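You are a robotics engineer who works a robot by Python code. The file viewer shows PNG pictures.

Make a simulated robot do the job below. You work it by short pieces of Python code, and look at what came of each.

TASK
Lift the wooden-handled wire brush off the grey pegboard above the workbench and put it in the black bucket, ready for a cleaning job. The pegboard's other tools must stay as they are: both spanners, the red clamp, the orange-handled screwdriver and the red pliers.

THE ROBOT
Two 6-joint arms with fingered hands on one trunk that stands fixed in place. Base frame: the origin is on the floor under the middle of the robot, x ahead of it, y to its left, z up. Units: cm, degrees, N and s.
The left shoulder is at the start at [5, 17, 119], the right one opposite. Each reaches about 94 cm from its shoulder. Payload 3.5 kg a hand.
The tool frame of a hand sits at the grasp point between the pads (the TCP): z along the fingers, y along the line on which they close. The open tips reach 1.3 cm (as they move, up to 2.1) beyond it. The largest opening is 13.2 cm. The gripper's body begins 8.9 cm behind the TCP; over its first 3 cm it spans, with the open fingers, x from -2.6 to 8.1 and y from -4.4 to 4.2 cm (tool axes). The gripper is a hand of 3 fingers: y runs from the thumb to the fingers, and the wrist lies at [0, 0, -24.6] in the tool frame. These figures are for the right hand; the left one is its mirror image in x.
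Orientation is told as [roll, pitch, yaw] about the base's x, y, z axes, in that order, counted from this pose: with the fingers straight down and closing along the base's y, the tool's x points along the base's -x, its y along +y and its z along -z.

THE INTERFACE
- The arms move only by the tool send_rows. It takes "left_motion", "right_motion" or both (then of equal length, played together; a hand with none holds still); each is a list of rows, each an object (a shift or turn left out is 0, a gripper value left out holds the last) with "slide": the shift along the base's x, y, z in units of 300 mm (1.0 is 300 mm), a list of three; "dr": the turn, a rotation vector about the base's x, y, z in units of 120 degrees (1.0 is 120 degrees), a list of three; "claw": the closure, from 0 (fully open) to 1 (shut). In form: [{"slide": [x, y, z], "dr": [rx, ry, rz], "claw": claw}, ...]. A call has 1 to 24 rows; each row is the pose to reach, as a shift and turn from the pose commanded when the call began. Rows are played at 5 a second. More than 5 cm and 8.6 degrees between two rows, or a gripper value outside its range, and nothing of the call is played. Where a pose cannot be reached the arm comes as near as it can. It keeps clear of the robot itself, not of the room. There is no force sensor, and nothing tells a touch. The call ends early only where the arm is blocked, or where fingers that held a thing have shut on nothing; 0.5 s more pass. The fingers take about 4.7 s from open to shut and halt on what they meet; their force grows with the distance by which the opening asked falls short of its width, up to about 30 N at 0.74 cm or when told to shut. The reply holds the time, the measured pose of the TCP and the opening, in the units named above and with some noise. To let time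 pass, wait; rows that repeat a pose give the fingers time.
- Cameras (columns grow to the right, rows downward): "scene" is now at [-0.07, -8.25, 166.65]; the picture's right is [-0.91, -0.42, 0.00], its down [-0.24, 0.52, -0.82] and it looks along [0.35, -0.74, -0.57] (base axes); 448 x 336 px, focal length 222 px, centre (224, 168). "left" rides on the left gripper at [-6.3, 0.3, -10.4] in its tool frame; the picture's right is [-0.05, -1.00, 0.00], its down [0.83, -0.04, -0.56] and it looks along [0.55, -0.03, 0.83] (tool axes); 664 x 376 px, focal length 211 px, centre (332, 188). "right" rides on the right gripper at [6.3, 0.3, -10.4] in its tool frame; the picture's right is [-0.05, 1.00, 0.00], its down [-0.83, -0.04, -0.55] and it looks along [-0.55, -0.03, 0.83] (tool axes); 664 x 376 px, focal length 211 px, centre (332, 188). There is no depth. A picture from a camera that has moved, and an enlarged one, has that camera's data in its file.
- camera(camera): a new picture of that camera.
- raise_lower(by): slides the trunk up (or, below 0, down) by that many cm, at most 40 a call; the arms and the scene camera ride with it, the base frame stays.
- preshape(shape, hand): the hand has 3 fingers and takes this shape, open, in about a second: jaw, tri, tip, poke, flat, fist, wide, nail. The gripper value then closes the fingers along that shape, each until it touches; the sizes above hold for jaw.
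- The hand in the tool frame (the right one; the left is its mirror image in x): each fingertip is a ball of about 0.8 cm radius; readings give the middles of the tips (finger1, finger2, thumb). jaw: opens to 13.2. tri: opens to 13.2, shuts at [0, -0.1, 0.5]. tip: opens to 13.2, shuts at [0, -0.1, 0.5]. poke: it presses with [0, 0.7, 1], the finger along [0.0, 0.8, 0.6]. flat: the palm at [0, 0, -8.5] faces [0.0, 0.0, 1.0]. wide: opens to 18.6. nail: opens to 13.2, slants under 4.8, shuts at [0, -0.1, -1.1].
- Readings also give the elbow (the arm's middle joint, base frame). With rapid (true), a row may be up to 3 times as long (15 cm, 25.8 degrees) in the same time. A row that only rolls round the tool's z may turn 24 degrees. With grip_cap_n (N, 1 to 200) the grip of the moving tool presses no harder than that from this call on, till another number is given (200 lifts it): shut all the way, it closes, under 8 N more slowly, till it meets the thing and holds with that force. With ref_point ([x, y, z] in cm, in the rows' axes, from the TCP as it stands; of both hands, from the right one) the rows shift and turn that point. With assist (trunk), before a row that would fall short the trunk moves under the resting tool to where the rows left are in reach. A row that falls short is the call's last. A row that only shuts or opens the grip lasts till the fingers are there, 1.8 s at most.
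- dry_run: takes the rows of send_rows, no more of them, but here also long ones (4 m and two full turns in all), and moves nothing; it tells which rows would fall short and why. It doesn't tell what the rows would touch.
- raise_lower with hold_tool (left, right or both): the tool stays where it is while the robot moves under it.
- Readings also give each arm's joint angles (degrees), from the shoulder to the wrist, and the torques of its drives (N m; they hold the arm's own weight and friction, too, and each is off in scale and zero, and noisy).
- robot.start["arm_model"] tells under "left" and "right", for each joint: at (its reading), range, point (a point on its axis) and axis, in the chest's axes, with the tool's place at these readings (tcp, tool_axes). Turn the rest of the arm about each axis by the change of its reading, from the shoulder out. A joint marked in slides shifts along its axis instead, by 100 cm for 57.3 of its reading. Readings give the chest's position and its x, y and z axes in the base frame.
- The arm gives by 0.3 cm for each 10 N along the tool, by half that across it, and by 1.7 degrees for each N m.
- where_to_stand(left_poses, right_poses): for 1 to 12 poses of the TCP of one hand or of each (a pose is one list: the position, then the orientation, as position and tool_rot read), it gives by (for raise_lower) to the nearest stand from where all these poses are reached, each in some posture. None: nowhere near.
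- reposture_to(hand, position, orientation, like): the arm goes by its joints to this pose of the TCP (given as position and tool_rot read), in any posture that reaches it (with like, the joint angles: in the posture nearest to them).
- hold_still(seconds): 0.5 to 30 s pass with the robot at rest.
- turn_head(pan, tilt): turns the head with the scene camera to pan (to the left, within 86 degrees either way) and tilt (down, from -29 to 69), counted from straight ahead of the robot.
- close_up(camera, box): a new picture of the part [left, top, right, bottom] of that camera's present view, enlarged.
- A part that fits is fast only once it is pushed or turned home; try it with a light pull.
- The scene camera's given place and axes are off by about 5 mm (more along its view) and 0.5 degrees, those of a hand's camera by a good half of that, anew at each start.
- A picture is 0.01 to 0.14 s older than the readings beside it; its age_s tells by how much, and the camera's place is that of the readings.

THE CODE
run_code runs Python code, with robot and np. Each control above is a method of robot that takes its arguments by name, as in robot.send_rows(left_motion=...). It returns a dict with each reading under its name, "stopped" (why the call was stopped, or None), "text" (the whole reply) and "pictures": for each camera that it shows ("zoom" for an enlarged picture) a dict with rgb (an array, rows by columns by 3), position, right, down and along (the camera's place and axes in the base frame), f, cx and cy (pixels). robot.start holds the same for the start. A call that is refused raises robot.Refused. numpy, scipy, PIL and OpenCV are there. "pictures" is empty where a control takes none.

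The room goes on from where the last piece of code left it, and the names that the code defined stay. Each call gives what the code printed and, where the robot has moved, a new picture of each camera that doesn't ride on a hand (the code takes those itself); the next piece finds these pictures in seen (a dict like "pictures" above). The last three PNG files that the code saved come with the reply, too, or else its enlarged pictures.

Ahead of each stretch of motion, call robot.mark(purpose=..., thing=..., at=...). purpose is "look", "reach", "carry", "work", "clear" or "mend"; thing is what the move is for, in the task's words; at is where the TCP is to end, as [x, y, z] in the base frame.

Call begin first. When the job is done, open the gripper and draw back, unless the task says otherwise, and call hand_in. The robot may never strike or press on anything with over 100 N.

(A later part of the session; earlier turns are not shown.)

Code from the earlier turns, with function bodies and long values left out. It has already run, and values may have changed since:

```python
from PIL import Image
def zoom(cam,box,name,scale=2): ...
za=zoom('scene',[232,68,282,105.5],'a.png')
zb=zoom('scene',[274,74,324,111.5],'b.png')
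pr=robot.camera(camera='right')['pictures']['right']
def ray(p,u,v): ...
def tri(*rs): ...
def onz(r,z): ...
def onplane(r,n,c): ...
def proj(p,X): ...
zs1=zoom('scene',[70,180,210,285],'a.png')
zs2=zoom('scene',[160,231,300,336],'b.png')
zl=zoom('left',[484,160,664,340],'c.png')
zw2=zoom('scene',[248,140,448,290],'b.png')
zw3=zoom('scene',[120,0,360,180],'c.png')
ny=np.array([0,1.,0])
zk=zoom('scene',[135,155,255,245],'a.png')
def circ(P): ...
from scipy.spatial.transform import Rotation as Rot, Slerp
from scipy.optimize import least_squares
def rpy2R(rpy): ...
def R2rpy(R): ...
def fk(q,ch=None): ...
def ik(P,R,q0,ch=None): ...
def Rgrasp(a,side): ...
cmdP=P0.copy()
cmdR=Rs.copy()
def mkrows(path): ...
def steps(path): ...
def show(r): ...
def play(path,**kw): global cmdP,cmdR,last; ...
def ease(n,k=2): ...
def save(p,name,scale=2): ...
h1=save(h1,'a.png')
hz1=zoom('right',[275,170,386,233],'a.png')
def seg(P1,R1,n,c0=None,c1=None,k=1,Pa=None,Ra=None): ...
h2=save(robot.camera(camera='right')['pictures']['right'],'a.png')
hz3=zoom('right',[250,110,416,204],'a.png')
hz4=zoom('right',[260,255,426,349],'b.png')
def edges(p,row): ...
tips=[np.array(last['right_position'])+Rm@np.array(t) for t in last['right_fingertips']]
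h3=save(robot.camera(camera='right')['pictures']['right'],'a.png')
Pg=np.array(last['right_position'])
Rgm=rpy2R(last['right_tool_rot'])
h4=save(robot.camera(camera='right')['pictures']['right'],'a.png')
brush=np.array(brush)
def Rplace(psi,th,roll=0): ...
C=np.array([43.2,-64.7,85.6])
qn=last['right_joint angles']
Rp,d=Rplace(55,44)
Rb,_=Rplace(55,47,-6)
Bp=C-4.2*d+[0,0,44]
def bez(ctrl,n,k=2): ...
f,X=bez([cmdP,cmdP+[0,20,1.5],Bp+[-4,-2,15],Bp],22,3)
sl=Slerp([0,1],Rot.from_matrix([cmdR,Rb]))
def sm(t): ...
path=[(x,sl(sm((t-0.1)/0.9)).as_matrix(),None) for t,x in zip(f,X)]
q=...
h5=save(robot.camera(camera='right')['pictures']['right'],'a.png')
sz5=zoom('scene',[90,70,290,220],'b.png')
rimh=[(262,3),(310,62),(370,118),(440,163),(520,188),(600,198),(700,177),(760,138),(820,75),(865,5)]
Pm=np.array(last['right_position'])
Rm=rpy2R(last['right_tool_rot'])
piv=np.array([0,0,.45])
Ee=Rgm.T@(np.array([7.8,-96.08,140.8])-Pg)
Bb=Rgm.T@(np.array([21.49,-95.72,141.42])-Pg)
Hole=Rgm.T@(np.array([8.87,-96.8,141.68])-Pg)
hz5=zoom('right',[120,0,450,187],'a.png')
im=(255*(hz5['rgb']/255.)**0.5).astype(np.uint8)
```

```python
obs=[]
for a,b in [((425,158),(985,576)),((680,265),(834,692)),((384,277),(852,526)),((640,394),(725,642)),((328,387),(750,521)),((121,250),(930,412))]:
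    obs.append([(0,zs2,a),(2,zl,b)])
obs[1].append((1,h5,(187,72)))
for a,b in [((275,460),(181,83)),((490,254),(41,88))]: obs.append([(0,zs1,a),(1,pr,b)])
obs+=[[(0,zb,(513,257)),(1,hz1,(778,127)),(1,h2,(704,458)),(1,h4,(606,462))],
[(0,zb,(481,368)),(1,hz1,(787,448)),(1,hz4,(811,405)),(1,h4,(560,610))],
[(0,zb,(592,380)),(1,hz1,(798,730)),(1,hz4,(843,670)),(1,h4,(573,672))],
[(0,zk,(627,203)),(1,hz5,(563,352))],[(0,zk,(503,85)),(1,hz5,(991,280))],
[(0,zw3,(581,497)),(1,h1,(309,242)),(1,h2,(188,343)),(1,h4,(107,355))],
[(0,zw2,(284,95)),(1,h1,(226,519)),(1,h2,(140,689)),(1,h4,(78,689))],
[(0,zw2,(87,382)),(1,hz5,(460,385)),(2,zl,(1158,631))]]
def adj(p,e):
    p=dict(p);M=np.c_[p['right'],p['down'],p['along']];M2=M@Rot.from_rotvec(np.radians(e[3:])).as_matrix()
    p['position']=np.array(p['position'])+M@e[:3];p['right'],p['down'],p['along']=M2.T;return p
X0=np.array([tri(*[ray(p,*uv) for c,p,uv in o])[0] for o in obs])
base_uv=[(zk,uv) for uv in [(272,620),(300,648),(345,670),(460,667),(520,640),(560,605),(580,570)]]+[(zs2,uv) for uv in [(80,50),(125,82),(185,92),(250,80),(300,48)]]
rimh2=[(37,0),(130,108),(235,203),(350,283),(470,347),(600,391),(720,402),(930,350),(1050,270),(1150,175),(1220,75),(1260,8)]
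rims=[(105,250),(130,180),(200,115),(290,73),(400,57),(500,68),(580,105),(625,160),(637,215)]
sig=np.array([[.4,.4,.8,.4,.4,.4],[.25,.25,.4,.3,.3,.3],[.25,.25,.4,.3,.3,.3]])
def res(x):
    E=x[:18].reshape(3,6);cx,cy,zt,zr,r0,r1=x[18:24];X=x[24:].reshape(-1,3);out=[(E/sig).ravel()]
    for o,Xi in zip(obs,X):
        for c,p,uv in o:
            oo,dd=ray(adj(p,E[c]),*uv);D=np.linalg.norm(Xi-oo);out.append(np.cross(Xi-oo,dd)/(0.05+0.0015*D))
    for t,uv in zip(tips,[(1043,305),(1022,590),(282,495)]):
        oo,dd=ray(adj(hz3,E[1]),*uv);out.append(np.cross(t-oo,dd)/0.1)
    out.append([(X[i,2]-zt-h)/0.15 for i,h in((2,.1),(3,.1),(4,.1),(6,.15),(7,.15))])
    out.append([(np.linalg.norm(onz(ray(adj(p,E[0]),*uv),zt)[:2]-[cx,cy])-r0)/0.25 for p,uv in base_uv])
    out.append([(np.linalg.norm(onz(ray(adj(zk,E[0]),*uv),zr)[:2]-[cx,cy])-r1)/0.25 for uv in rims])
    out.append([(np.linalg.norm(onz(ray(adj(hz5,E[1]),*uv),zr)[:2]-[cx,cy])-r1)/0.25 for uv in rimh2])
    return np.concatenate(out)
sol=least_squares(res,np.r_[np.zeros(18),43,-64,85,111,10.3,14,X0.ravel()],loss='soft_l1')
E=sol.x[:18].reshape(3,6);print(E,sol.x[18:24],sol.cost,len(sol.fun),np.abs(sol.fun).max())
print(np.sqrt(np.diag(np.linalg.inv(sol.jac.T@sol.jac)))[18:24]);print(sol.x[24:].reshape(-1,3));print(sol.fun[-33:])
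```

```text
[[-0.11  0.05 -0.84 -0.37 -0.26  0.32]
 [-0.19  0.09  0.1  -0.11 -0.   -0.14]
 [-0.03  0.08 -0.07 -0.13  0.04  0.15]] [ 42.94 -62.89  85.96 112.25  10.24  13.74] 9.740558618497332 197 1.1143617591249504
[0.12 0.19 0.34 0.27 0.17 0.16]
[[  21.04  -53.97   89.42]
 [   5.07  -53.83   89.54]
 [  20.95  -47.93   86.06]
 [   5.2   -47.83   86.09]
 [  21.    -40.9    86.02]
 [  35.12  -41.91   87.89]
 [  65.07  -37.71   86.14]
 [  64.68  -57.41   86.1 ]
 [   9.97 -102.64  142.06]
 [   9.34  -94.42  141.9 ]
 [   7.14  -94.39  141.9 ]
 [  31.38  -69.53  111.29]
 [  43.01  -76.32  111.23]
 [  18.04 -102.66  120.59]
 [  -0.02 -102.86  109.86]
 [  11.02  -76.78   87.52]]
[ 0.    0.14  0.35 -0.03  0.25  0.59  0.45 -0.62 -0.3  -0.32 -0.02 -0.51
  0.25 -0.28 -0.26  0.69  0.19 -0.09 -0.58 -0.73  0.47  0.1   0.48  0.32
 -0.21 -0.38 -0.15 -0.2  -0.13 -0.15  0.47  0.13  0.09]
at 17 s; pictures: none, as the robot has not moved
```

```python
Hw=onplane(ray(adj(za,E[0]),150,258),ny,-96.6);Ew=onplane(ray(adj(zb,E[0]),582,392),ny,-96.7);print(Hw,Ew)
Q=Rot.from_euler('y',-2,degrees=True).as_matrix()
Ht=piv+Q@(Rgm.T@(Hw-Pg)-piv);Et=piv+Q@(Rgm.T@(Ew-Pg)-piv);print(Ht,Et)
def model(Ht,Et):
    u=(Ht-Et)/np.linalg.norm(Ht-Et);n=np.array([0,1.,0]);n-=u*(n@u);n/=np.linalg.norm(n);w=np.cross(u,n)
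    br=[Ht+u*a+n*b+w*c for a,cs in((0,.8),(-.8,1.5),(-12,1.5)) for b in(-.7,.7) for c in(-cs,cs)]+[Ht+u*a-3.0*n+w*c for a in(-1,-12) for c in(-1.2,1.2)]+[Et+u*a+n*b+w*c for a,cs in((0,.5),(.8,1.2)) for b in(-.7,.7) for c in(-cs,cs)]
    return np.c_[u,n,w],np.array(br)
Bt,brush=model(Ht,Et)
C=np.array([42.94,-62.9,86.5])
def gap(W): return 10.0+2.9*(W[:,2]-86)/25.3-np.linalg.norm(W[:,:2]-C[:2],axis=1)
for th in(42,44,46):
    Rp,d=Rplace(55,th);W=brush@Rp.T;Pp=C+[0,0,-W[:,2].min()]-4.5*d
    for i in range(3): Pp=Pp-d*(gap(Pp+W)[-8:].min()-0.25)
    print(th,Pp,'head gap',gap(Pp+W)[:16].min(),'wrist',Pp-24.6*Rp[:,2])
Rp,d=Rplace(55,45);W=brush@Rp.T;Pp=C+[0,0,-W[:,2].min()]-4.5*d
for i in range(3): Pp=Pp-d*(gap(Pp+W)[-8:].min()-0.25)
f,X=bez([cmdP,cmdP+[0,0,-8]+1.0*d,Pp+[0,0,8]+1.2*d,Pp],18,4)
sl=Slerp([0,1],Rot.from_matrix([cmdR,Rp]))
path=[(x,sl(sm(t)).as_matrix(),None) for t,x in zip(f,X)]
print(steps(path))
for P,R,c in path:
    W=P+brush@R.T;print(P,'zmin %.1f head %.1f end %.1f'%(W[:,2].min(),gap(W)[:16].min(),gap(W)[-8:].min()),P-24.6*R[:,2])
print(robot.dry_run(right_motion=mkrows(path))['text'])
```

```text
[ 34.22 -96.6  143.19] [  7.47 -96.7  140.97]
[16.82  0.01  7.24] [-8.11  0.1  -2.74]
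42 [ 40.15 -66.89  99.69] head gap 1.2040615409488336 wrist [ 44.99 -59.92 122.78]
44 [ 40.02 -67.07 100.13] head gap 1.8485182209278257 wrist [ 45.32 -59.44 122.91]
46 [ 39.89 -67.25 100.55] head gap 2.4997660492321874 wrist [ 45.65 -58.98 122.99]
(np.float64(2.0968755278891034), np.float64(0.6527501992159458))
[ 40.82 -68.1  129.18] zmin 114.6 head 5.9 end 3.5 [ 44.86 -57.51 151.02]
[ 40.87 -68.01 128.35] zmin 113.8 head 5.8 end 3.5 [ 44.94 -57.47 150.2 ]
[ 40.92 -67.89 127.1 ] zmin 112.6 head 5.5 end 3.5 [ 45.04 -57.42 148.98]
[ 40.97 -67.74 125.43] zmin 110.9 head 5.1 end 3.5 [ 45.16 -57.38 147.35]
[ 41.   -67.55 123.34] zmin 108.9 head 4.7 end 3.4 [ 45.28 -57.37 145.32]
[ 40.99 -67.38 121.25] zmin 106.8 head 4.4 end 3.2 [ 45.4 -57.4 143.3]
[ 40.96 -67.23 119.16] zmin 104.8 head 4.0 end 3.1 [ 45.49 -57.46 141.28]
[ 40.91 -67.09 117.07] zmin 102.8 head 3.7 end 2.9 [ 45.57 -57.56 139.26]
[ 40.85 -66.98 114.98] zmin 100.7 head 3.4 end 2.7 [ 45.64 -57.68 137.24]
[ 40.76 -66.88 112.88] zmin 98.7 head 3.1 end 2.5 [ 45.69 -57.82 135.22]
[ 40.66 -66.82 110.79] zmin 96.7 head 2.8 end 2.2 [ 45.72 -57.99 133.19]
[ 40.55 -66.78 108.7 ] zmin 94.7 head 2.6 end 1.9 [ 45.72 -58.18 131.15]
[ 40.42 -66.79 106.6 ] zmin 92.6 head 2.4 end 1.6 [ 45.71 -58.39 129.11]
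[ 40.28 -66.84 104.51] zmin 90.6 head 2.3 end 1.2 [ 45.67 -58.62 127.06]
[ 40.16 -66.93 102.84] zmin 89.0 head 2.2 end 0.9 [ 45.61 -58.84 125.42]
[ 40.06 -67.03 101.59] zmin 87.7 head 2.2 end 0.6 [ 45.55 -59.01 124.19]
[ 39.99 -67.11 100.76] zmin 86.9 head 2.2 end 0.4 [ 45.51 -59.14 123.37]
[ 39.96 -67.16 100.34] zmin 86.5 head 2.2 end 0.3 [ 45.48 -59.21 122.96]
every row is in reach
right fingertips at the last pose, as now bent (base frame): [[41.4, -67.0, 99.5], [40.1, -68.8, 100.5], [38.8, -66.5, 100.2]]
at 17 s; pictures: scene
```

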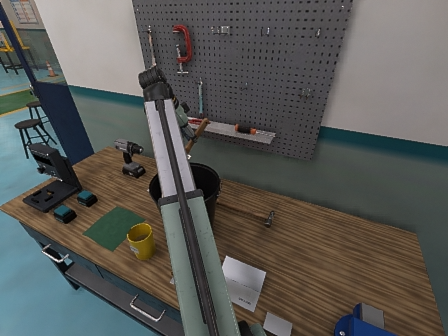

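```python
e5=zoom('right',[285,255,396,318],'c.png')
Rp,d=Rplace(55,42);W=brush@Rp.T;Pp=C+[0,0,-W[:,2].min()]-4.5*d
for i in range(3): Pp=Pp-d*(gap(Pp+W)[-8:].min()-0.3)
f,X=bez([cmdP,cmdP+[0,0,-8]+1.0*d,Pp+[0,0,8]+0.8*d,Pp],18,4)
sl=Slerp([0,1],Rot.from_matrix([cmdR,Rp]))
path=[(x,sl(sm(t)).as_matrix(),None) for t,x in zip(f,X)]
robot.mark(purpose='carry',thing='wooden-handled wire brush',at=Pp.tolist())
r=play(path)
h6=save(robot.camera(camera='right')['pictures']['right'],'a.png')
sz6=zoom('scene',[135,155,255,245],'b.png')
e6=zoom('right',[285,255,396,318],'c.png')
Image.fromarray(np.hstack([e5['rgb'],e6['rgb']])).save('c.png')
```

```text
stopped None
time 21.2
right_position [40.12, -66.75, 99.81]
right_tool_rot [0.0, -20.2, -125.1]
right_opening 0.98
right_fingertips [[1.16, 1.13, 0.49], [-1.19, 1.12, 0.53], [-0.03, -1.27, 0.31]]
right_joint angles [47.0, 94.0, 0.0, 9.6, -19.6, -89.6, -12.4]
right_joint torques [0.51, 12.06, -1.77, 1.95, -0.28, 0.22, 0.02]
chest position [0.14, 0.04, 118.89]
cmd [ 40.18 -66.85  99.69] [   0.14  -20.18 -125.19]
at 21 s; pictures: scene, a.png, b.png, c.png
```

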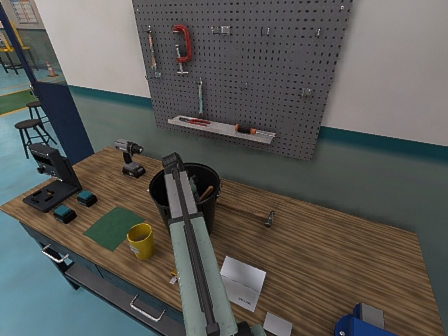

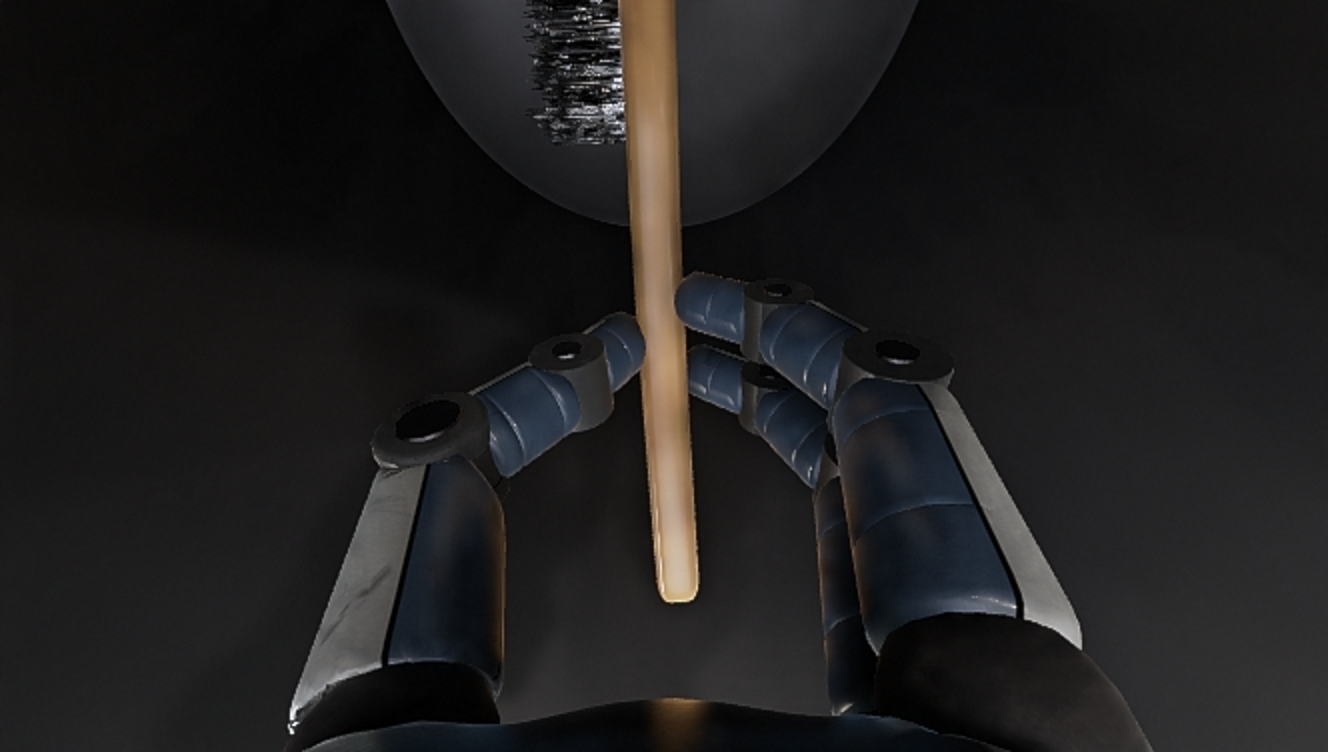

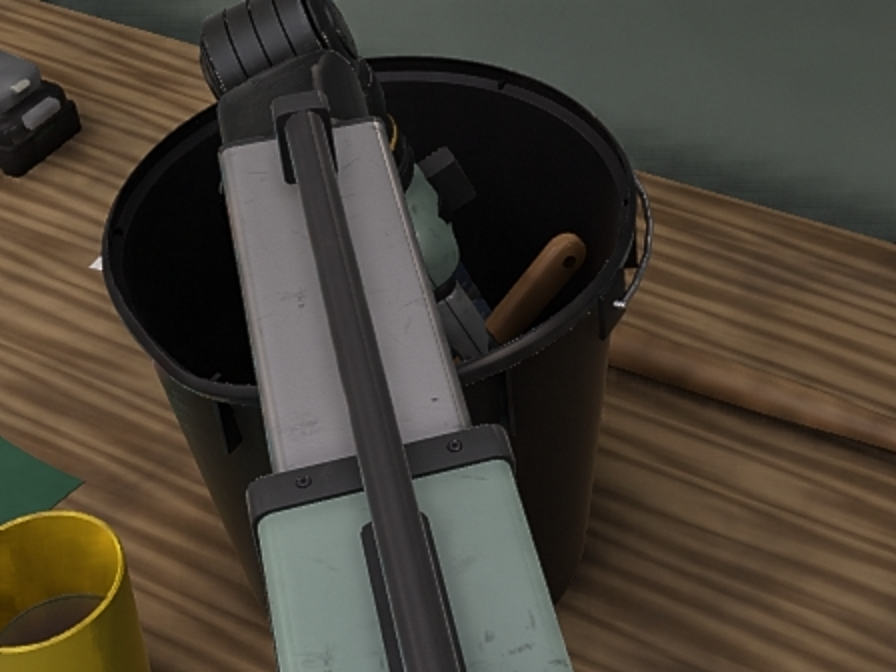

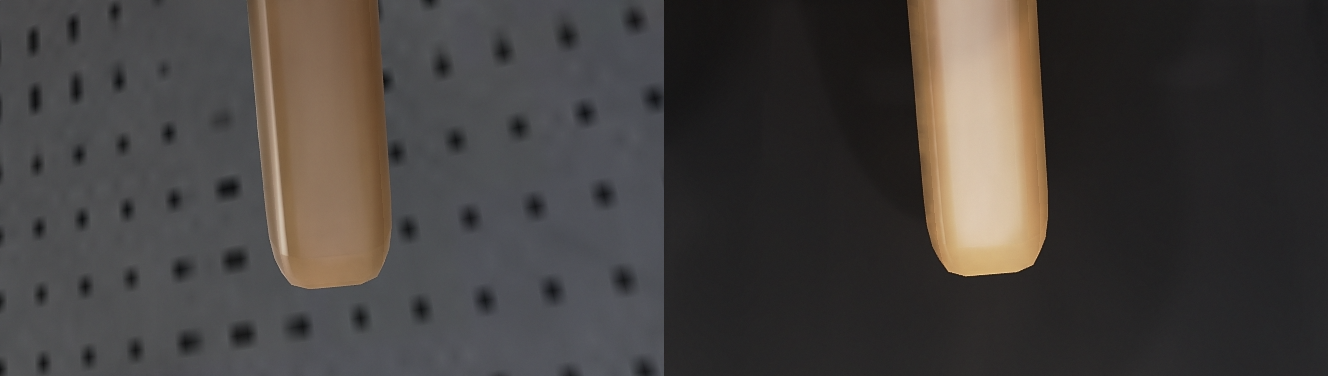

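```python
fl=[(385,0),(410,68),(445,130),(520,194),(620,226),(700,222),(790,178),(860,105),(895,50),(918,0)]
for z in(86,86.5,87,87.5): print(z,circ([onz(ray(adj(h6,E[1]),*uv),z) for uv in fl]))
X,e=tri(ray(adj(h6,E[1]),679,600),ray(adj(sz6,E[0]),577,238));print(X,e,gap(X[None]))
```

```text
86 (array([ 42.57, -62.58]), np.float64(10.4718330265708), np.float64(0.2253219337104565))
86.5 (array([ 42.64, -62.5 ]), np.float64(10.22750772788415), np.float64(0.22006479786662914))
87 (array([ 42.71, -62.42]), np.float64(9.983182429197617), np.float64(0.2148076620228017))
87.5 (array([ 42.78, -62.35]), np.float64(9.738857130510835), np.float64(0.2095505261789741))
[ 36.12 -72.26 105.09] [0.03978039033048202, 0.039780390330460186] [0.61]
at 21 s; pictures: none, as the robot has not moved
```

```python
robot.mark(purpose='clear',thing='wooden-handled wire brush',at=cmdP.tolist())
r=play([(cmdP,cmdR,0.6)])
h7=save(robot.camera(camera='right')['pictures']['right'],'a.png')
sz7=zoom('scene',[135,155,255,245],'b.png')
```

```text
stopped None
time 22.4
right_position [40.11, -66.76, 99.77]
right_tool_rot [0.0, -20.2, -125.1]
right_opening 5.35
right_fingertips [[1.25, 3.39, 0.52], [-1.17, 3.42, 0.51], [-0.03, -3.54, 0.42]]
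right_joint angles [47.0, 93.9, 0.0, 9.6, -19.6, -89.6, -12.4]
right_joint torques [0.27, 12.22, -1.85, 1.91, -0.29, 0.13, 0.08]
chest position [0.14, 0.05, 118.89]
cmd [ 40.18 -66.85  99.69] [   0.14  -20.18 -125.19]
at 22 s; pictures: scene, a.png, b.png
```

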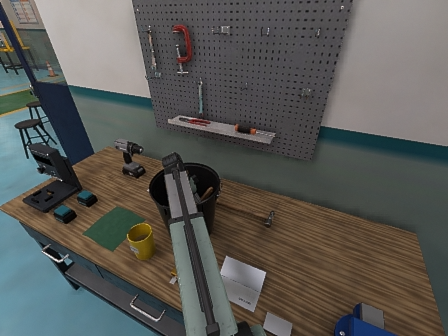

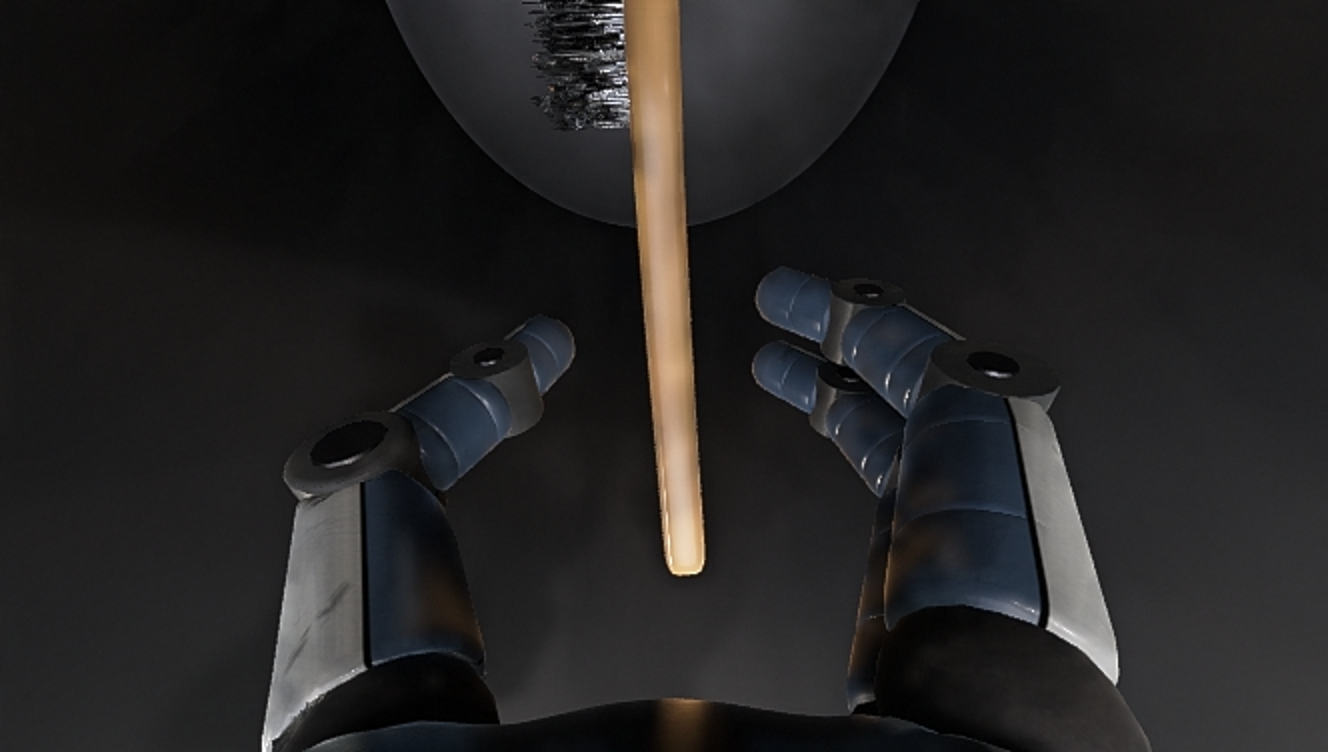

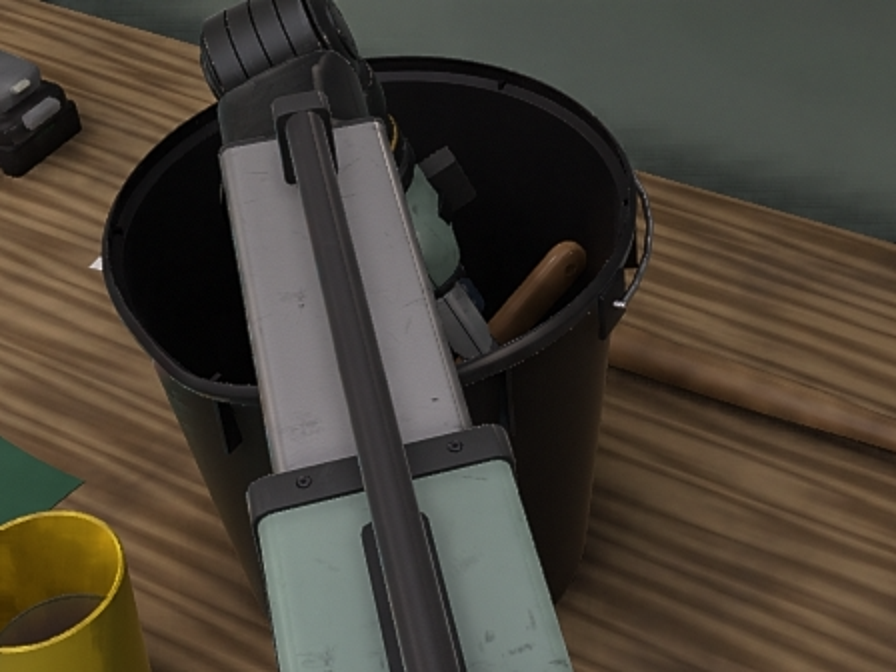

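```python
End=np.array([49,-53,128.])
f,X=bez([cmdP,cmdP+3*d+[0,0,12],np.array([42.5,-63,125]),End],13,2)
path=[(x,cmdR,0.6*float(np.clip((1-t)/0.5,0,1))) for t,x in zip(f,X)]
q=last['right_joint angles'];ok=True
hand=np.array([[8.1,y,z] for y in(-3,3) for z in(-8.9,-12)]+[[x,y,z] for x in(-2.8,2.8) for y in(-8.4,8.4) for z in(1.3,-5)]+[[5*np.cos(a),5*np.sin(a),z] for a in np.arange(0,6.2,.5) for z in(-14,-20)])
for P,R,c in path:
    q=ik(P,R,q);W=P+hand@R.T;m=W[:,2]<115;g=gap(W)[m].min() if m.any() else 99;ok&=g>1.5;print(P,q,round(c,2),round(g,1))
t=robot.dry_run(right_motion=mkrows(path))['text'];print(t,steps(path))
if ok and t.startswith('every row'):
    robot.mark(purpose='clear',thing='wooden-handled wire brush',at=End.tolist())
    r=play(path)
    h8=save(robot.camera(camera='right')['pictures']['right'],'a.png')
    sz8=zoom('scene',[135,155,255,245],'b.png')
    sz9=zoom('scene',[120,0,360,180],'c.png')
```

```text
[ 40.32 -66.64 100.71] [ 46.84  94.82   0.     9.58 -19.73 -90.43 -12.59] 0.6 0.3
[ 40.59 -66.24 102.76] [ 46.37  96.81   0.     9.64 -19.78 -92.46 -12.83] 0.6 0.9
[ 40.99 -65.65 105.83] [ 45.69  99.78   0.     9.81 -19.91 -95.48 -13.2 ] 0.6 1.6
[ 41.39 -65.02 108.89] [ 44.98 102.71   0.    10.06 -20.09 -98.47 -13.55] 0.6 2.4
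[ 41.82 -64.33 111.93] [  44.19  105.58    0.     10.39  -20.33 -101.43  -13.83] 0.6 3.1
[ 42.33 -63.51 114.93] [  43.25  108.35    0.     10.78  -20.63 -104.34  -13.96] 0.6 3.9
[ 42.94 -62.51 117.85] [  42.11  110.99    0.     11.23  -21.   -107.19  -13.89] 0.55 99
[ 43.72 -61.26 120.63] [  40.66  113.46    0.     11.7   -21.43 -109.97  -13.51] 0.44 99
[ 44.71 -59.69 123.17] [  38.81  115.66    0.     12.18  -21.9  -112.64  -12.71] 0.33 99
[ 45.94 -57.75 125.33] [  36.51  117.47    0.     12.62  -22.39 -115.1   -11.38] 0.22 99
[ 47.39 -55.49 126.95] [  33.8   118.8     0.     13.    -22.84 -117.24   -9.48] 0.11 99
[ 48.45 -53.85 127.71] [  31.82  119.38    0.     13.22  -23.08 -118.45   -7.94] 0.04 99
[ 49. -53. 128.] [  30.8   119.59    0.     13.31  -23.18 -118.99   -7.1 ] 0.0 99
right hand would fall short: row 11, 12, 13 (row 11: joint 5 at its end (1 is at the shoulder); short by 2.3 cm and 1.0 degrees; no clear posture reaches the last pose from here; it does with the tool turned by [3.0, -14.0, 4.0] degrees about the base axes; with assist the robot looks for a place from which the rows are in reach)
right fingertips at the last pose, as now bent (base frame): [[52.3, -54.1, 127.2], [51.0, -56.0, 128.1], [46.0, -51.0, 127.7]] (np.float64(3.150023056989402), np.float64(0.0))
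at 22 s; pictures: scene
```

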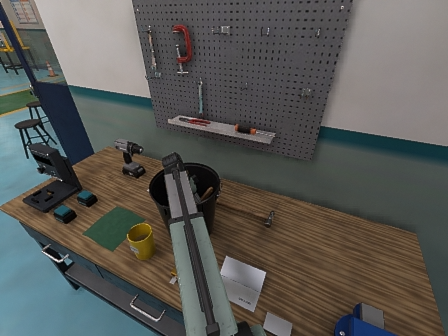

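```python
Re=rpy2R([0,-3,-122]);End=np.array([52,-53,128.])
f,X=bez([cmdP,cmdP+3*d+[0,0,12],np.array([43,-62.5,125]),End],13,2)
sl=Slerp([0,1],Rot.from_matrix([cmdR,Re]))
path=[(x,sl(sm(t)).as_matrix(),0.6*float(np.clip((1-t)/0.5,0,1))) for t,x in zip(f,X)]
q=last['right_joint angles'];ok=True
for P,R,c in path:
    hand=np.array([[8.1,y,z] for y in(-3,3) for z in(-8.9,-12)]+[[x,sg*(8.4-k*c),z] for x in(-2.8,2.8) for sg in(-1,1) for z,k in((1.3,6),(-5,2))]+[[5*np.cos(a),5*np.sin(a),z] for a in np.arange(0,6.2,.5) for z in(-14,-20)])
    q=ik(P,R,q);W=P+hand@R.T;m=W[:,2]<115;g=gap(W)[m].min() if m.any() else 99;ok&=g>1.5;print(P,q,round(c,2),round(g,1))
t=robot.dry_run(right_motion=mkrows(path))['text'];print(t,steps(path))
if ok and t.startswith('every row'):
    robot.mark(purpose='clear',thing='wooden-handled wire brush',at=End.tolist())
    r=play(path)
    h8=save(robot.camera(camera='right')['pictures']['right'],'a.png')
    sz8=zoom('scene',[135,155,255,245],'b.png')
    sz9=zoom('scene',[120,0,360,180],'c.png')
```

```text
[ 40.33 -66.63 100.75] [ 46.94  94.89   0.     9.6  -19.44 -90.52 -12.76] 0.6 2.6
[ 40.62 -66.21 102.86] [ 46.72  97.04   0.     9.7  -18.8  -92.75 -13.36] 0.6 3.3
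[ 41.06 -65.57 106.01] [ 46.49 100.25   0.     9.95 -17.59 -96.15 -14.29] 0.6 4.3
[ 41.55 -64.89 109.16] [ 46.32 103.4    0.    10.32 -16.15 -99.58 -15.13] 0.6 5.2
[ 42.12 -64.13 112.27] [  46.12  106.44    0.     10.79  -14.55 -102.99  -15.74] 0.6 6.4
[ 42.82 -63.23 115.32] [  45.78  109.33    0.     11.36  -12.83 -106.34  -15.99] 0.6 7.4
[ 43.7  -62.15 118.26] [  45.22  112.      0.     11.98  -11.06 -109.54  -15.77] 0.55 99
[ 44.82 -60.84 121.01] [  44.31  114.4     0.     12.64   -9.27 -112.5   -14.97] 0.44 99
[ 46.22 -59.25 123.47] [  42.97  116.44    0.     13.29   -7.53 -115.08  -13.54] 0.33 99
[ 47.92 -57.37 125.51] [  41.15  118.03    0.     13.89   -5.92 -117.16  -11.48] 0.22 99
[ 49.88 -55.26 127.02] [  38.89  119.12    0.     14.42   -4.52 -118.62   -8.9 ] 0.11 99
[ 51.28 -53.76 127.73] [  37.2   119.57    0.     14.73   -3.76 -119.26   -7.  ] 0.04 99
[ 52. -53. 128.] [  36.3   119.72    0.     14.87   -3.45 -119.48   -6.01] 0.0 99
right hand would fall short: row 10, 11, 12, 13 (row 10: joint 5 at its end (1 is at the shoulder); short by 2.3 cm and 1.0 degrees; no clear posture reaches the last pose from here; it does with the tool turned by [3.0, -15.0, 1.0] degrees about the base axes; with assist the robot looks for a place from which the rows are in reach)
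right fingertips at the last pose, as now bent (base frame): [[55.5, -53.7, 127.5], [54.2, -55.8, 127.7], [48.9, -51.0, 127.7]] (np.float64(3.2540254892014313), np.float64(1.9817693911932994))
at 22 s; pictures: scene
```

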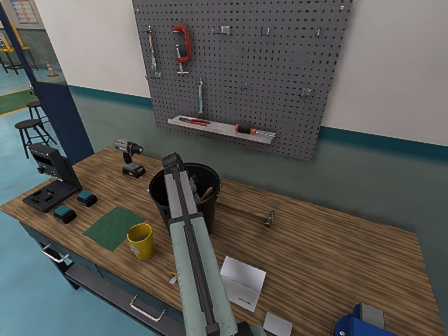

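```python
out=np.array([np.cos(np.radians(-35)),np.sin(np.radians(-35)),0])
Re=Rot.from_rotvec(np.cross([0,0,-1.],out)*np.radians(18)).as_matrix()@cmdR
sl=Slerp([0,1],Rot.from_matrix([cmdR,Re]))
path=[(x,sl(sm((t-0.15)/0.85)).as_matrix(),0.6*float(np.clip((1-t)/0.5,0,1))) for t,x in zip(f,X)]
q=last['right_joint angles'];ok=True
for P,R,c in path:
    hand=np.array([[8.1,y,z] for y in(-3,3) for z in(-8.9,-12)]+[[x,sg*(8.4-k*c),z] for x in(-2.8,2.8) for sg in(-1,1) for z,k in((1.3,6),(-5,2))]+[[5*np.cos(a),5*np.sin(a),z] for a in np.arange(0,6.2,.5) for z in(-14,-20)])
    q=ik(P,R,q);W=P+hand@R.T;m=W[:,2]<115;g=gap(W)[m].min() if m.any() else 99;ok&=g>1.5;print(P,q,round(c,2),round(g,1))
t=robot.dry_run(right_motion=mkrows(path))['text'];print(t,steps(path))
if ok and t.startswith('every row'):
    robot.mark(purpose='clear',thing='wooden-handled wire brush',at=End.tolist())
    r=play(path)
    h8=save(robot.camera(camera='right')['pictures']['right'],'a.png')
    sz8=zoom('scene',[135,155,255,245],'b.png')
    sz9=zoom('scene',[120,0,360,180],'c.png')
```

```text
[ 40.33 -66.63 100.75] [ 46.83  94.85   0.     9.58 -19.73 -90.46 -12.59] 0.6 2.6
[ 40.62 -66.21 102.86] [ 46.33  96.91   0.     9.65 -19.79 -92.56 -12.82] 0.6 3.3
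[ 41.06 -65.57 106.01] [ 45.61  99.99   0.     9.75 -19.84 -95.36 -13.06] 0.6 4.2
[ 41.55 -64.89 109.16] [ 44.89 103.11   0.     9.71 -19.72 -97.22 -12.93] 0.6 4.4
[ 42.12 -64.13 112.27] [ 44.07 106.21   0.     9.67 -19.57 -98.7  -12.52] 0.6 6.4
[ 42.82 -63.23 115.32] [ 43.04 109.26   0.     9.66 -19.46 -99.9  -11.8 ] 0.6 7.5
[ 43.7  -62.15 118.26] [  41.72  112.18    0.      9.69  -19.45 -100.89  -10.71] 0.55 99
[ 44.82 -60.84 121.01] [  40.    114.86    0.      9.77  -19.61 -101.74   -9.2 ] 0.44 99
[ 46.22 -59.25 123.47] [  37.78  117.18    0.      9.92  -20.03 -102.45   -7.22] 0.33 99
[ 47.92 -57.37 125.51] [  35.05  118.99    0.     10.13  -20.73 -103.04   -4.78] 0.22 99
[ 49.88 -55.26 127.02] [  31.91  120.19    0.     10.4   -21.68 -103.51   -1.99] 0.11 99
[ 51.28 -53.76 127.73] [  29.67  120.63    0.     10.62  -22.4  -103.81   -0.01] 0.04 99
[ 52. -53. 128.] [  28.54  120.75    0.     10.75  -22.77 -103.96    0.99] 0.0 99
every row is in reach
right fingertips at the last pose, as now bent (base frame): [[55.4, -54.2, 128.3], [53.9, -55.9, 129.1], [49.2, -51.1, 126.6]] (np.float64(3.2540254892014313), np.float64(2.398888671906961))
stopped None
time 25.6
right_position [52.02, -52.9, 128.14]
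right_tool_rot [19.1, -19.1, -131.6]
right_opening 13.03
right_fingertips [[1.14, 7.35, 0.45], [-1.16, 7.49, 0.57], [-0.03, -7.47, 0.37]]
right_joint angles [28.3, 120.8, 0.0, 10.8, -22.7, -104.1, 1.1]
right_joint torques [0.29, 10.42, -1.84, 12.17, -0.2, 0.42, 0.08]
chest position [0.15, 0.07, 118.89]
cmd [ 52. -53. 128.] [  19.23  -19.09 -131.66]
at 26 s; pictures: scene, a.png, b.png, c.png
```

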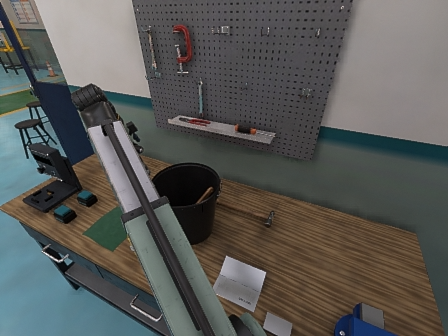

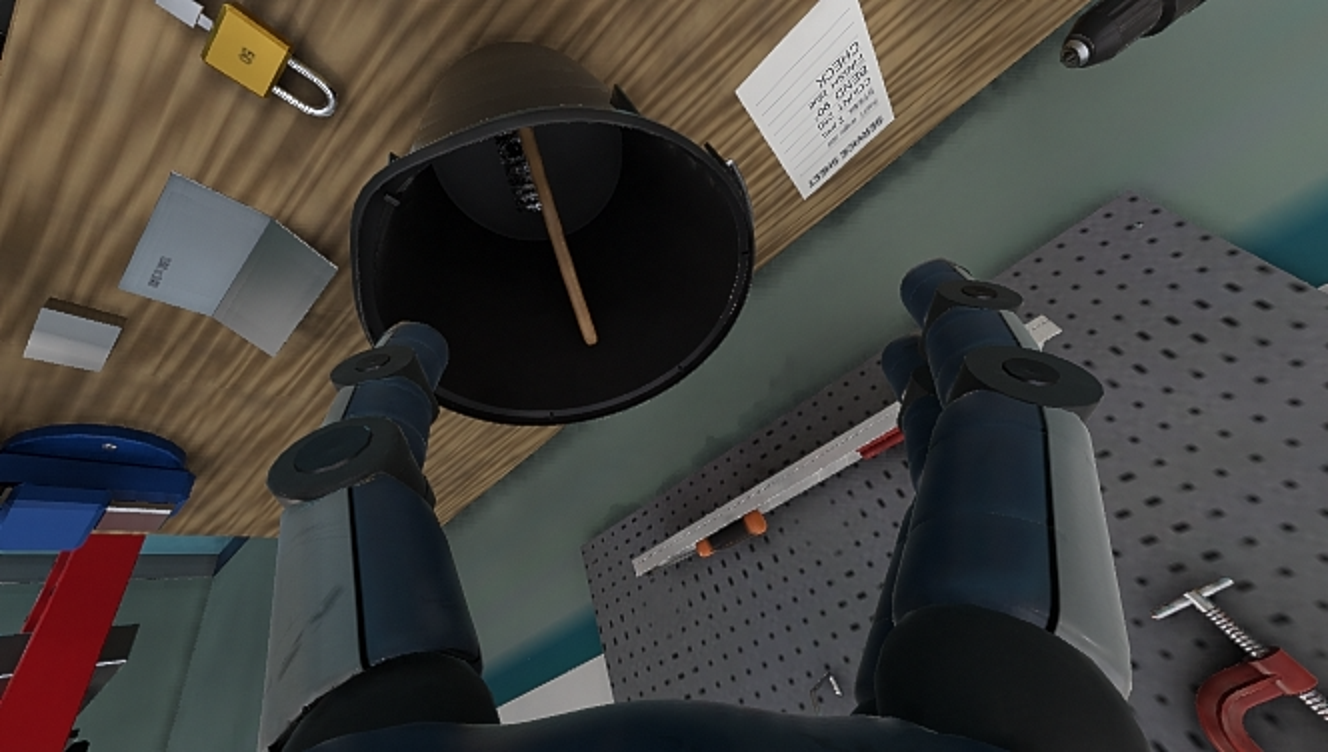

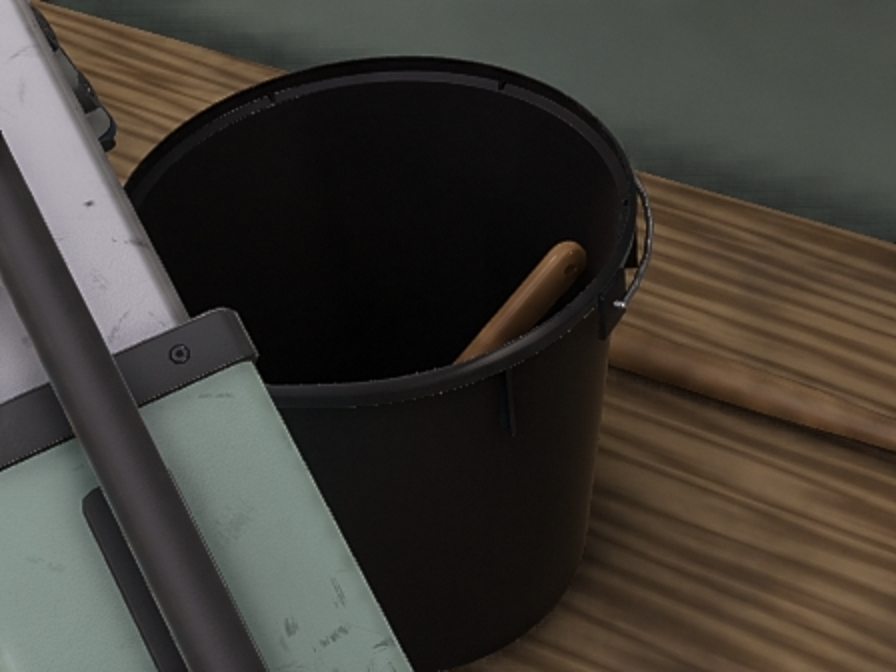

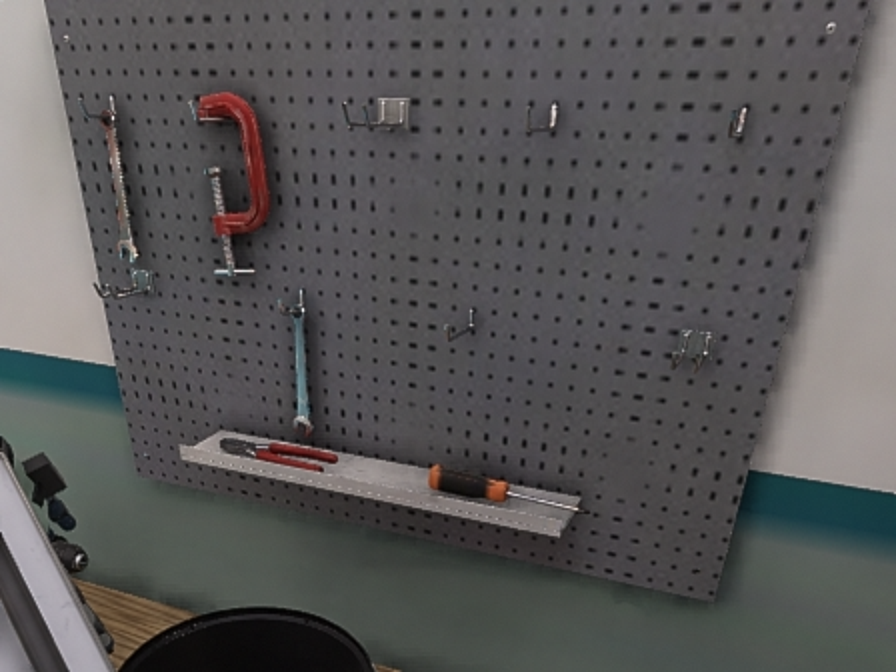

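Request:
hand_in()

```text
Handed in.
```

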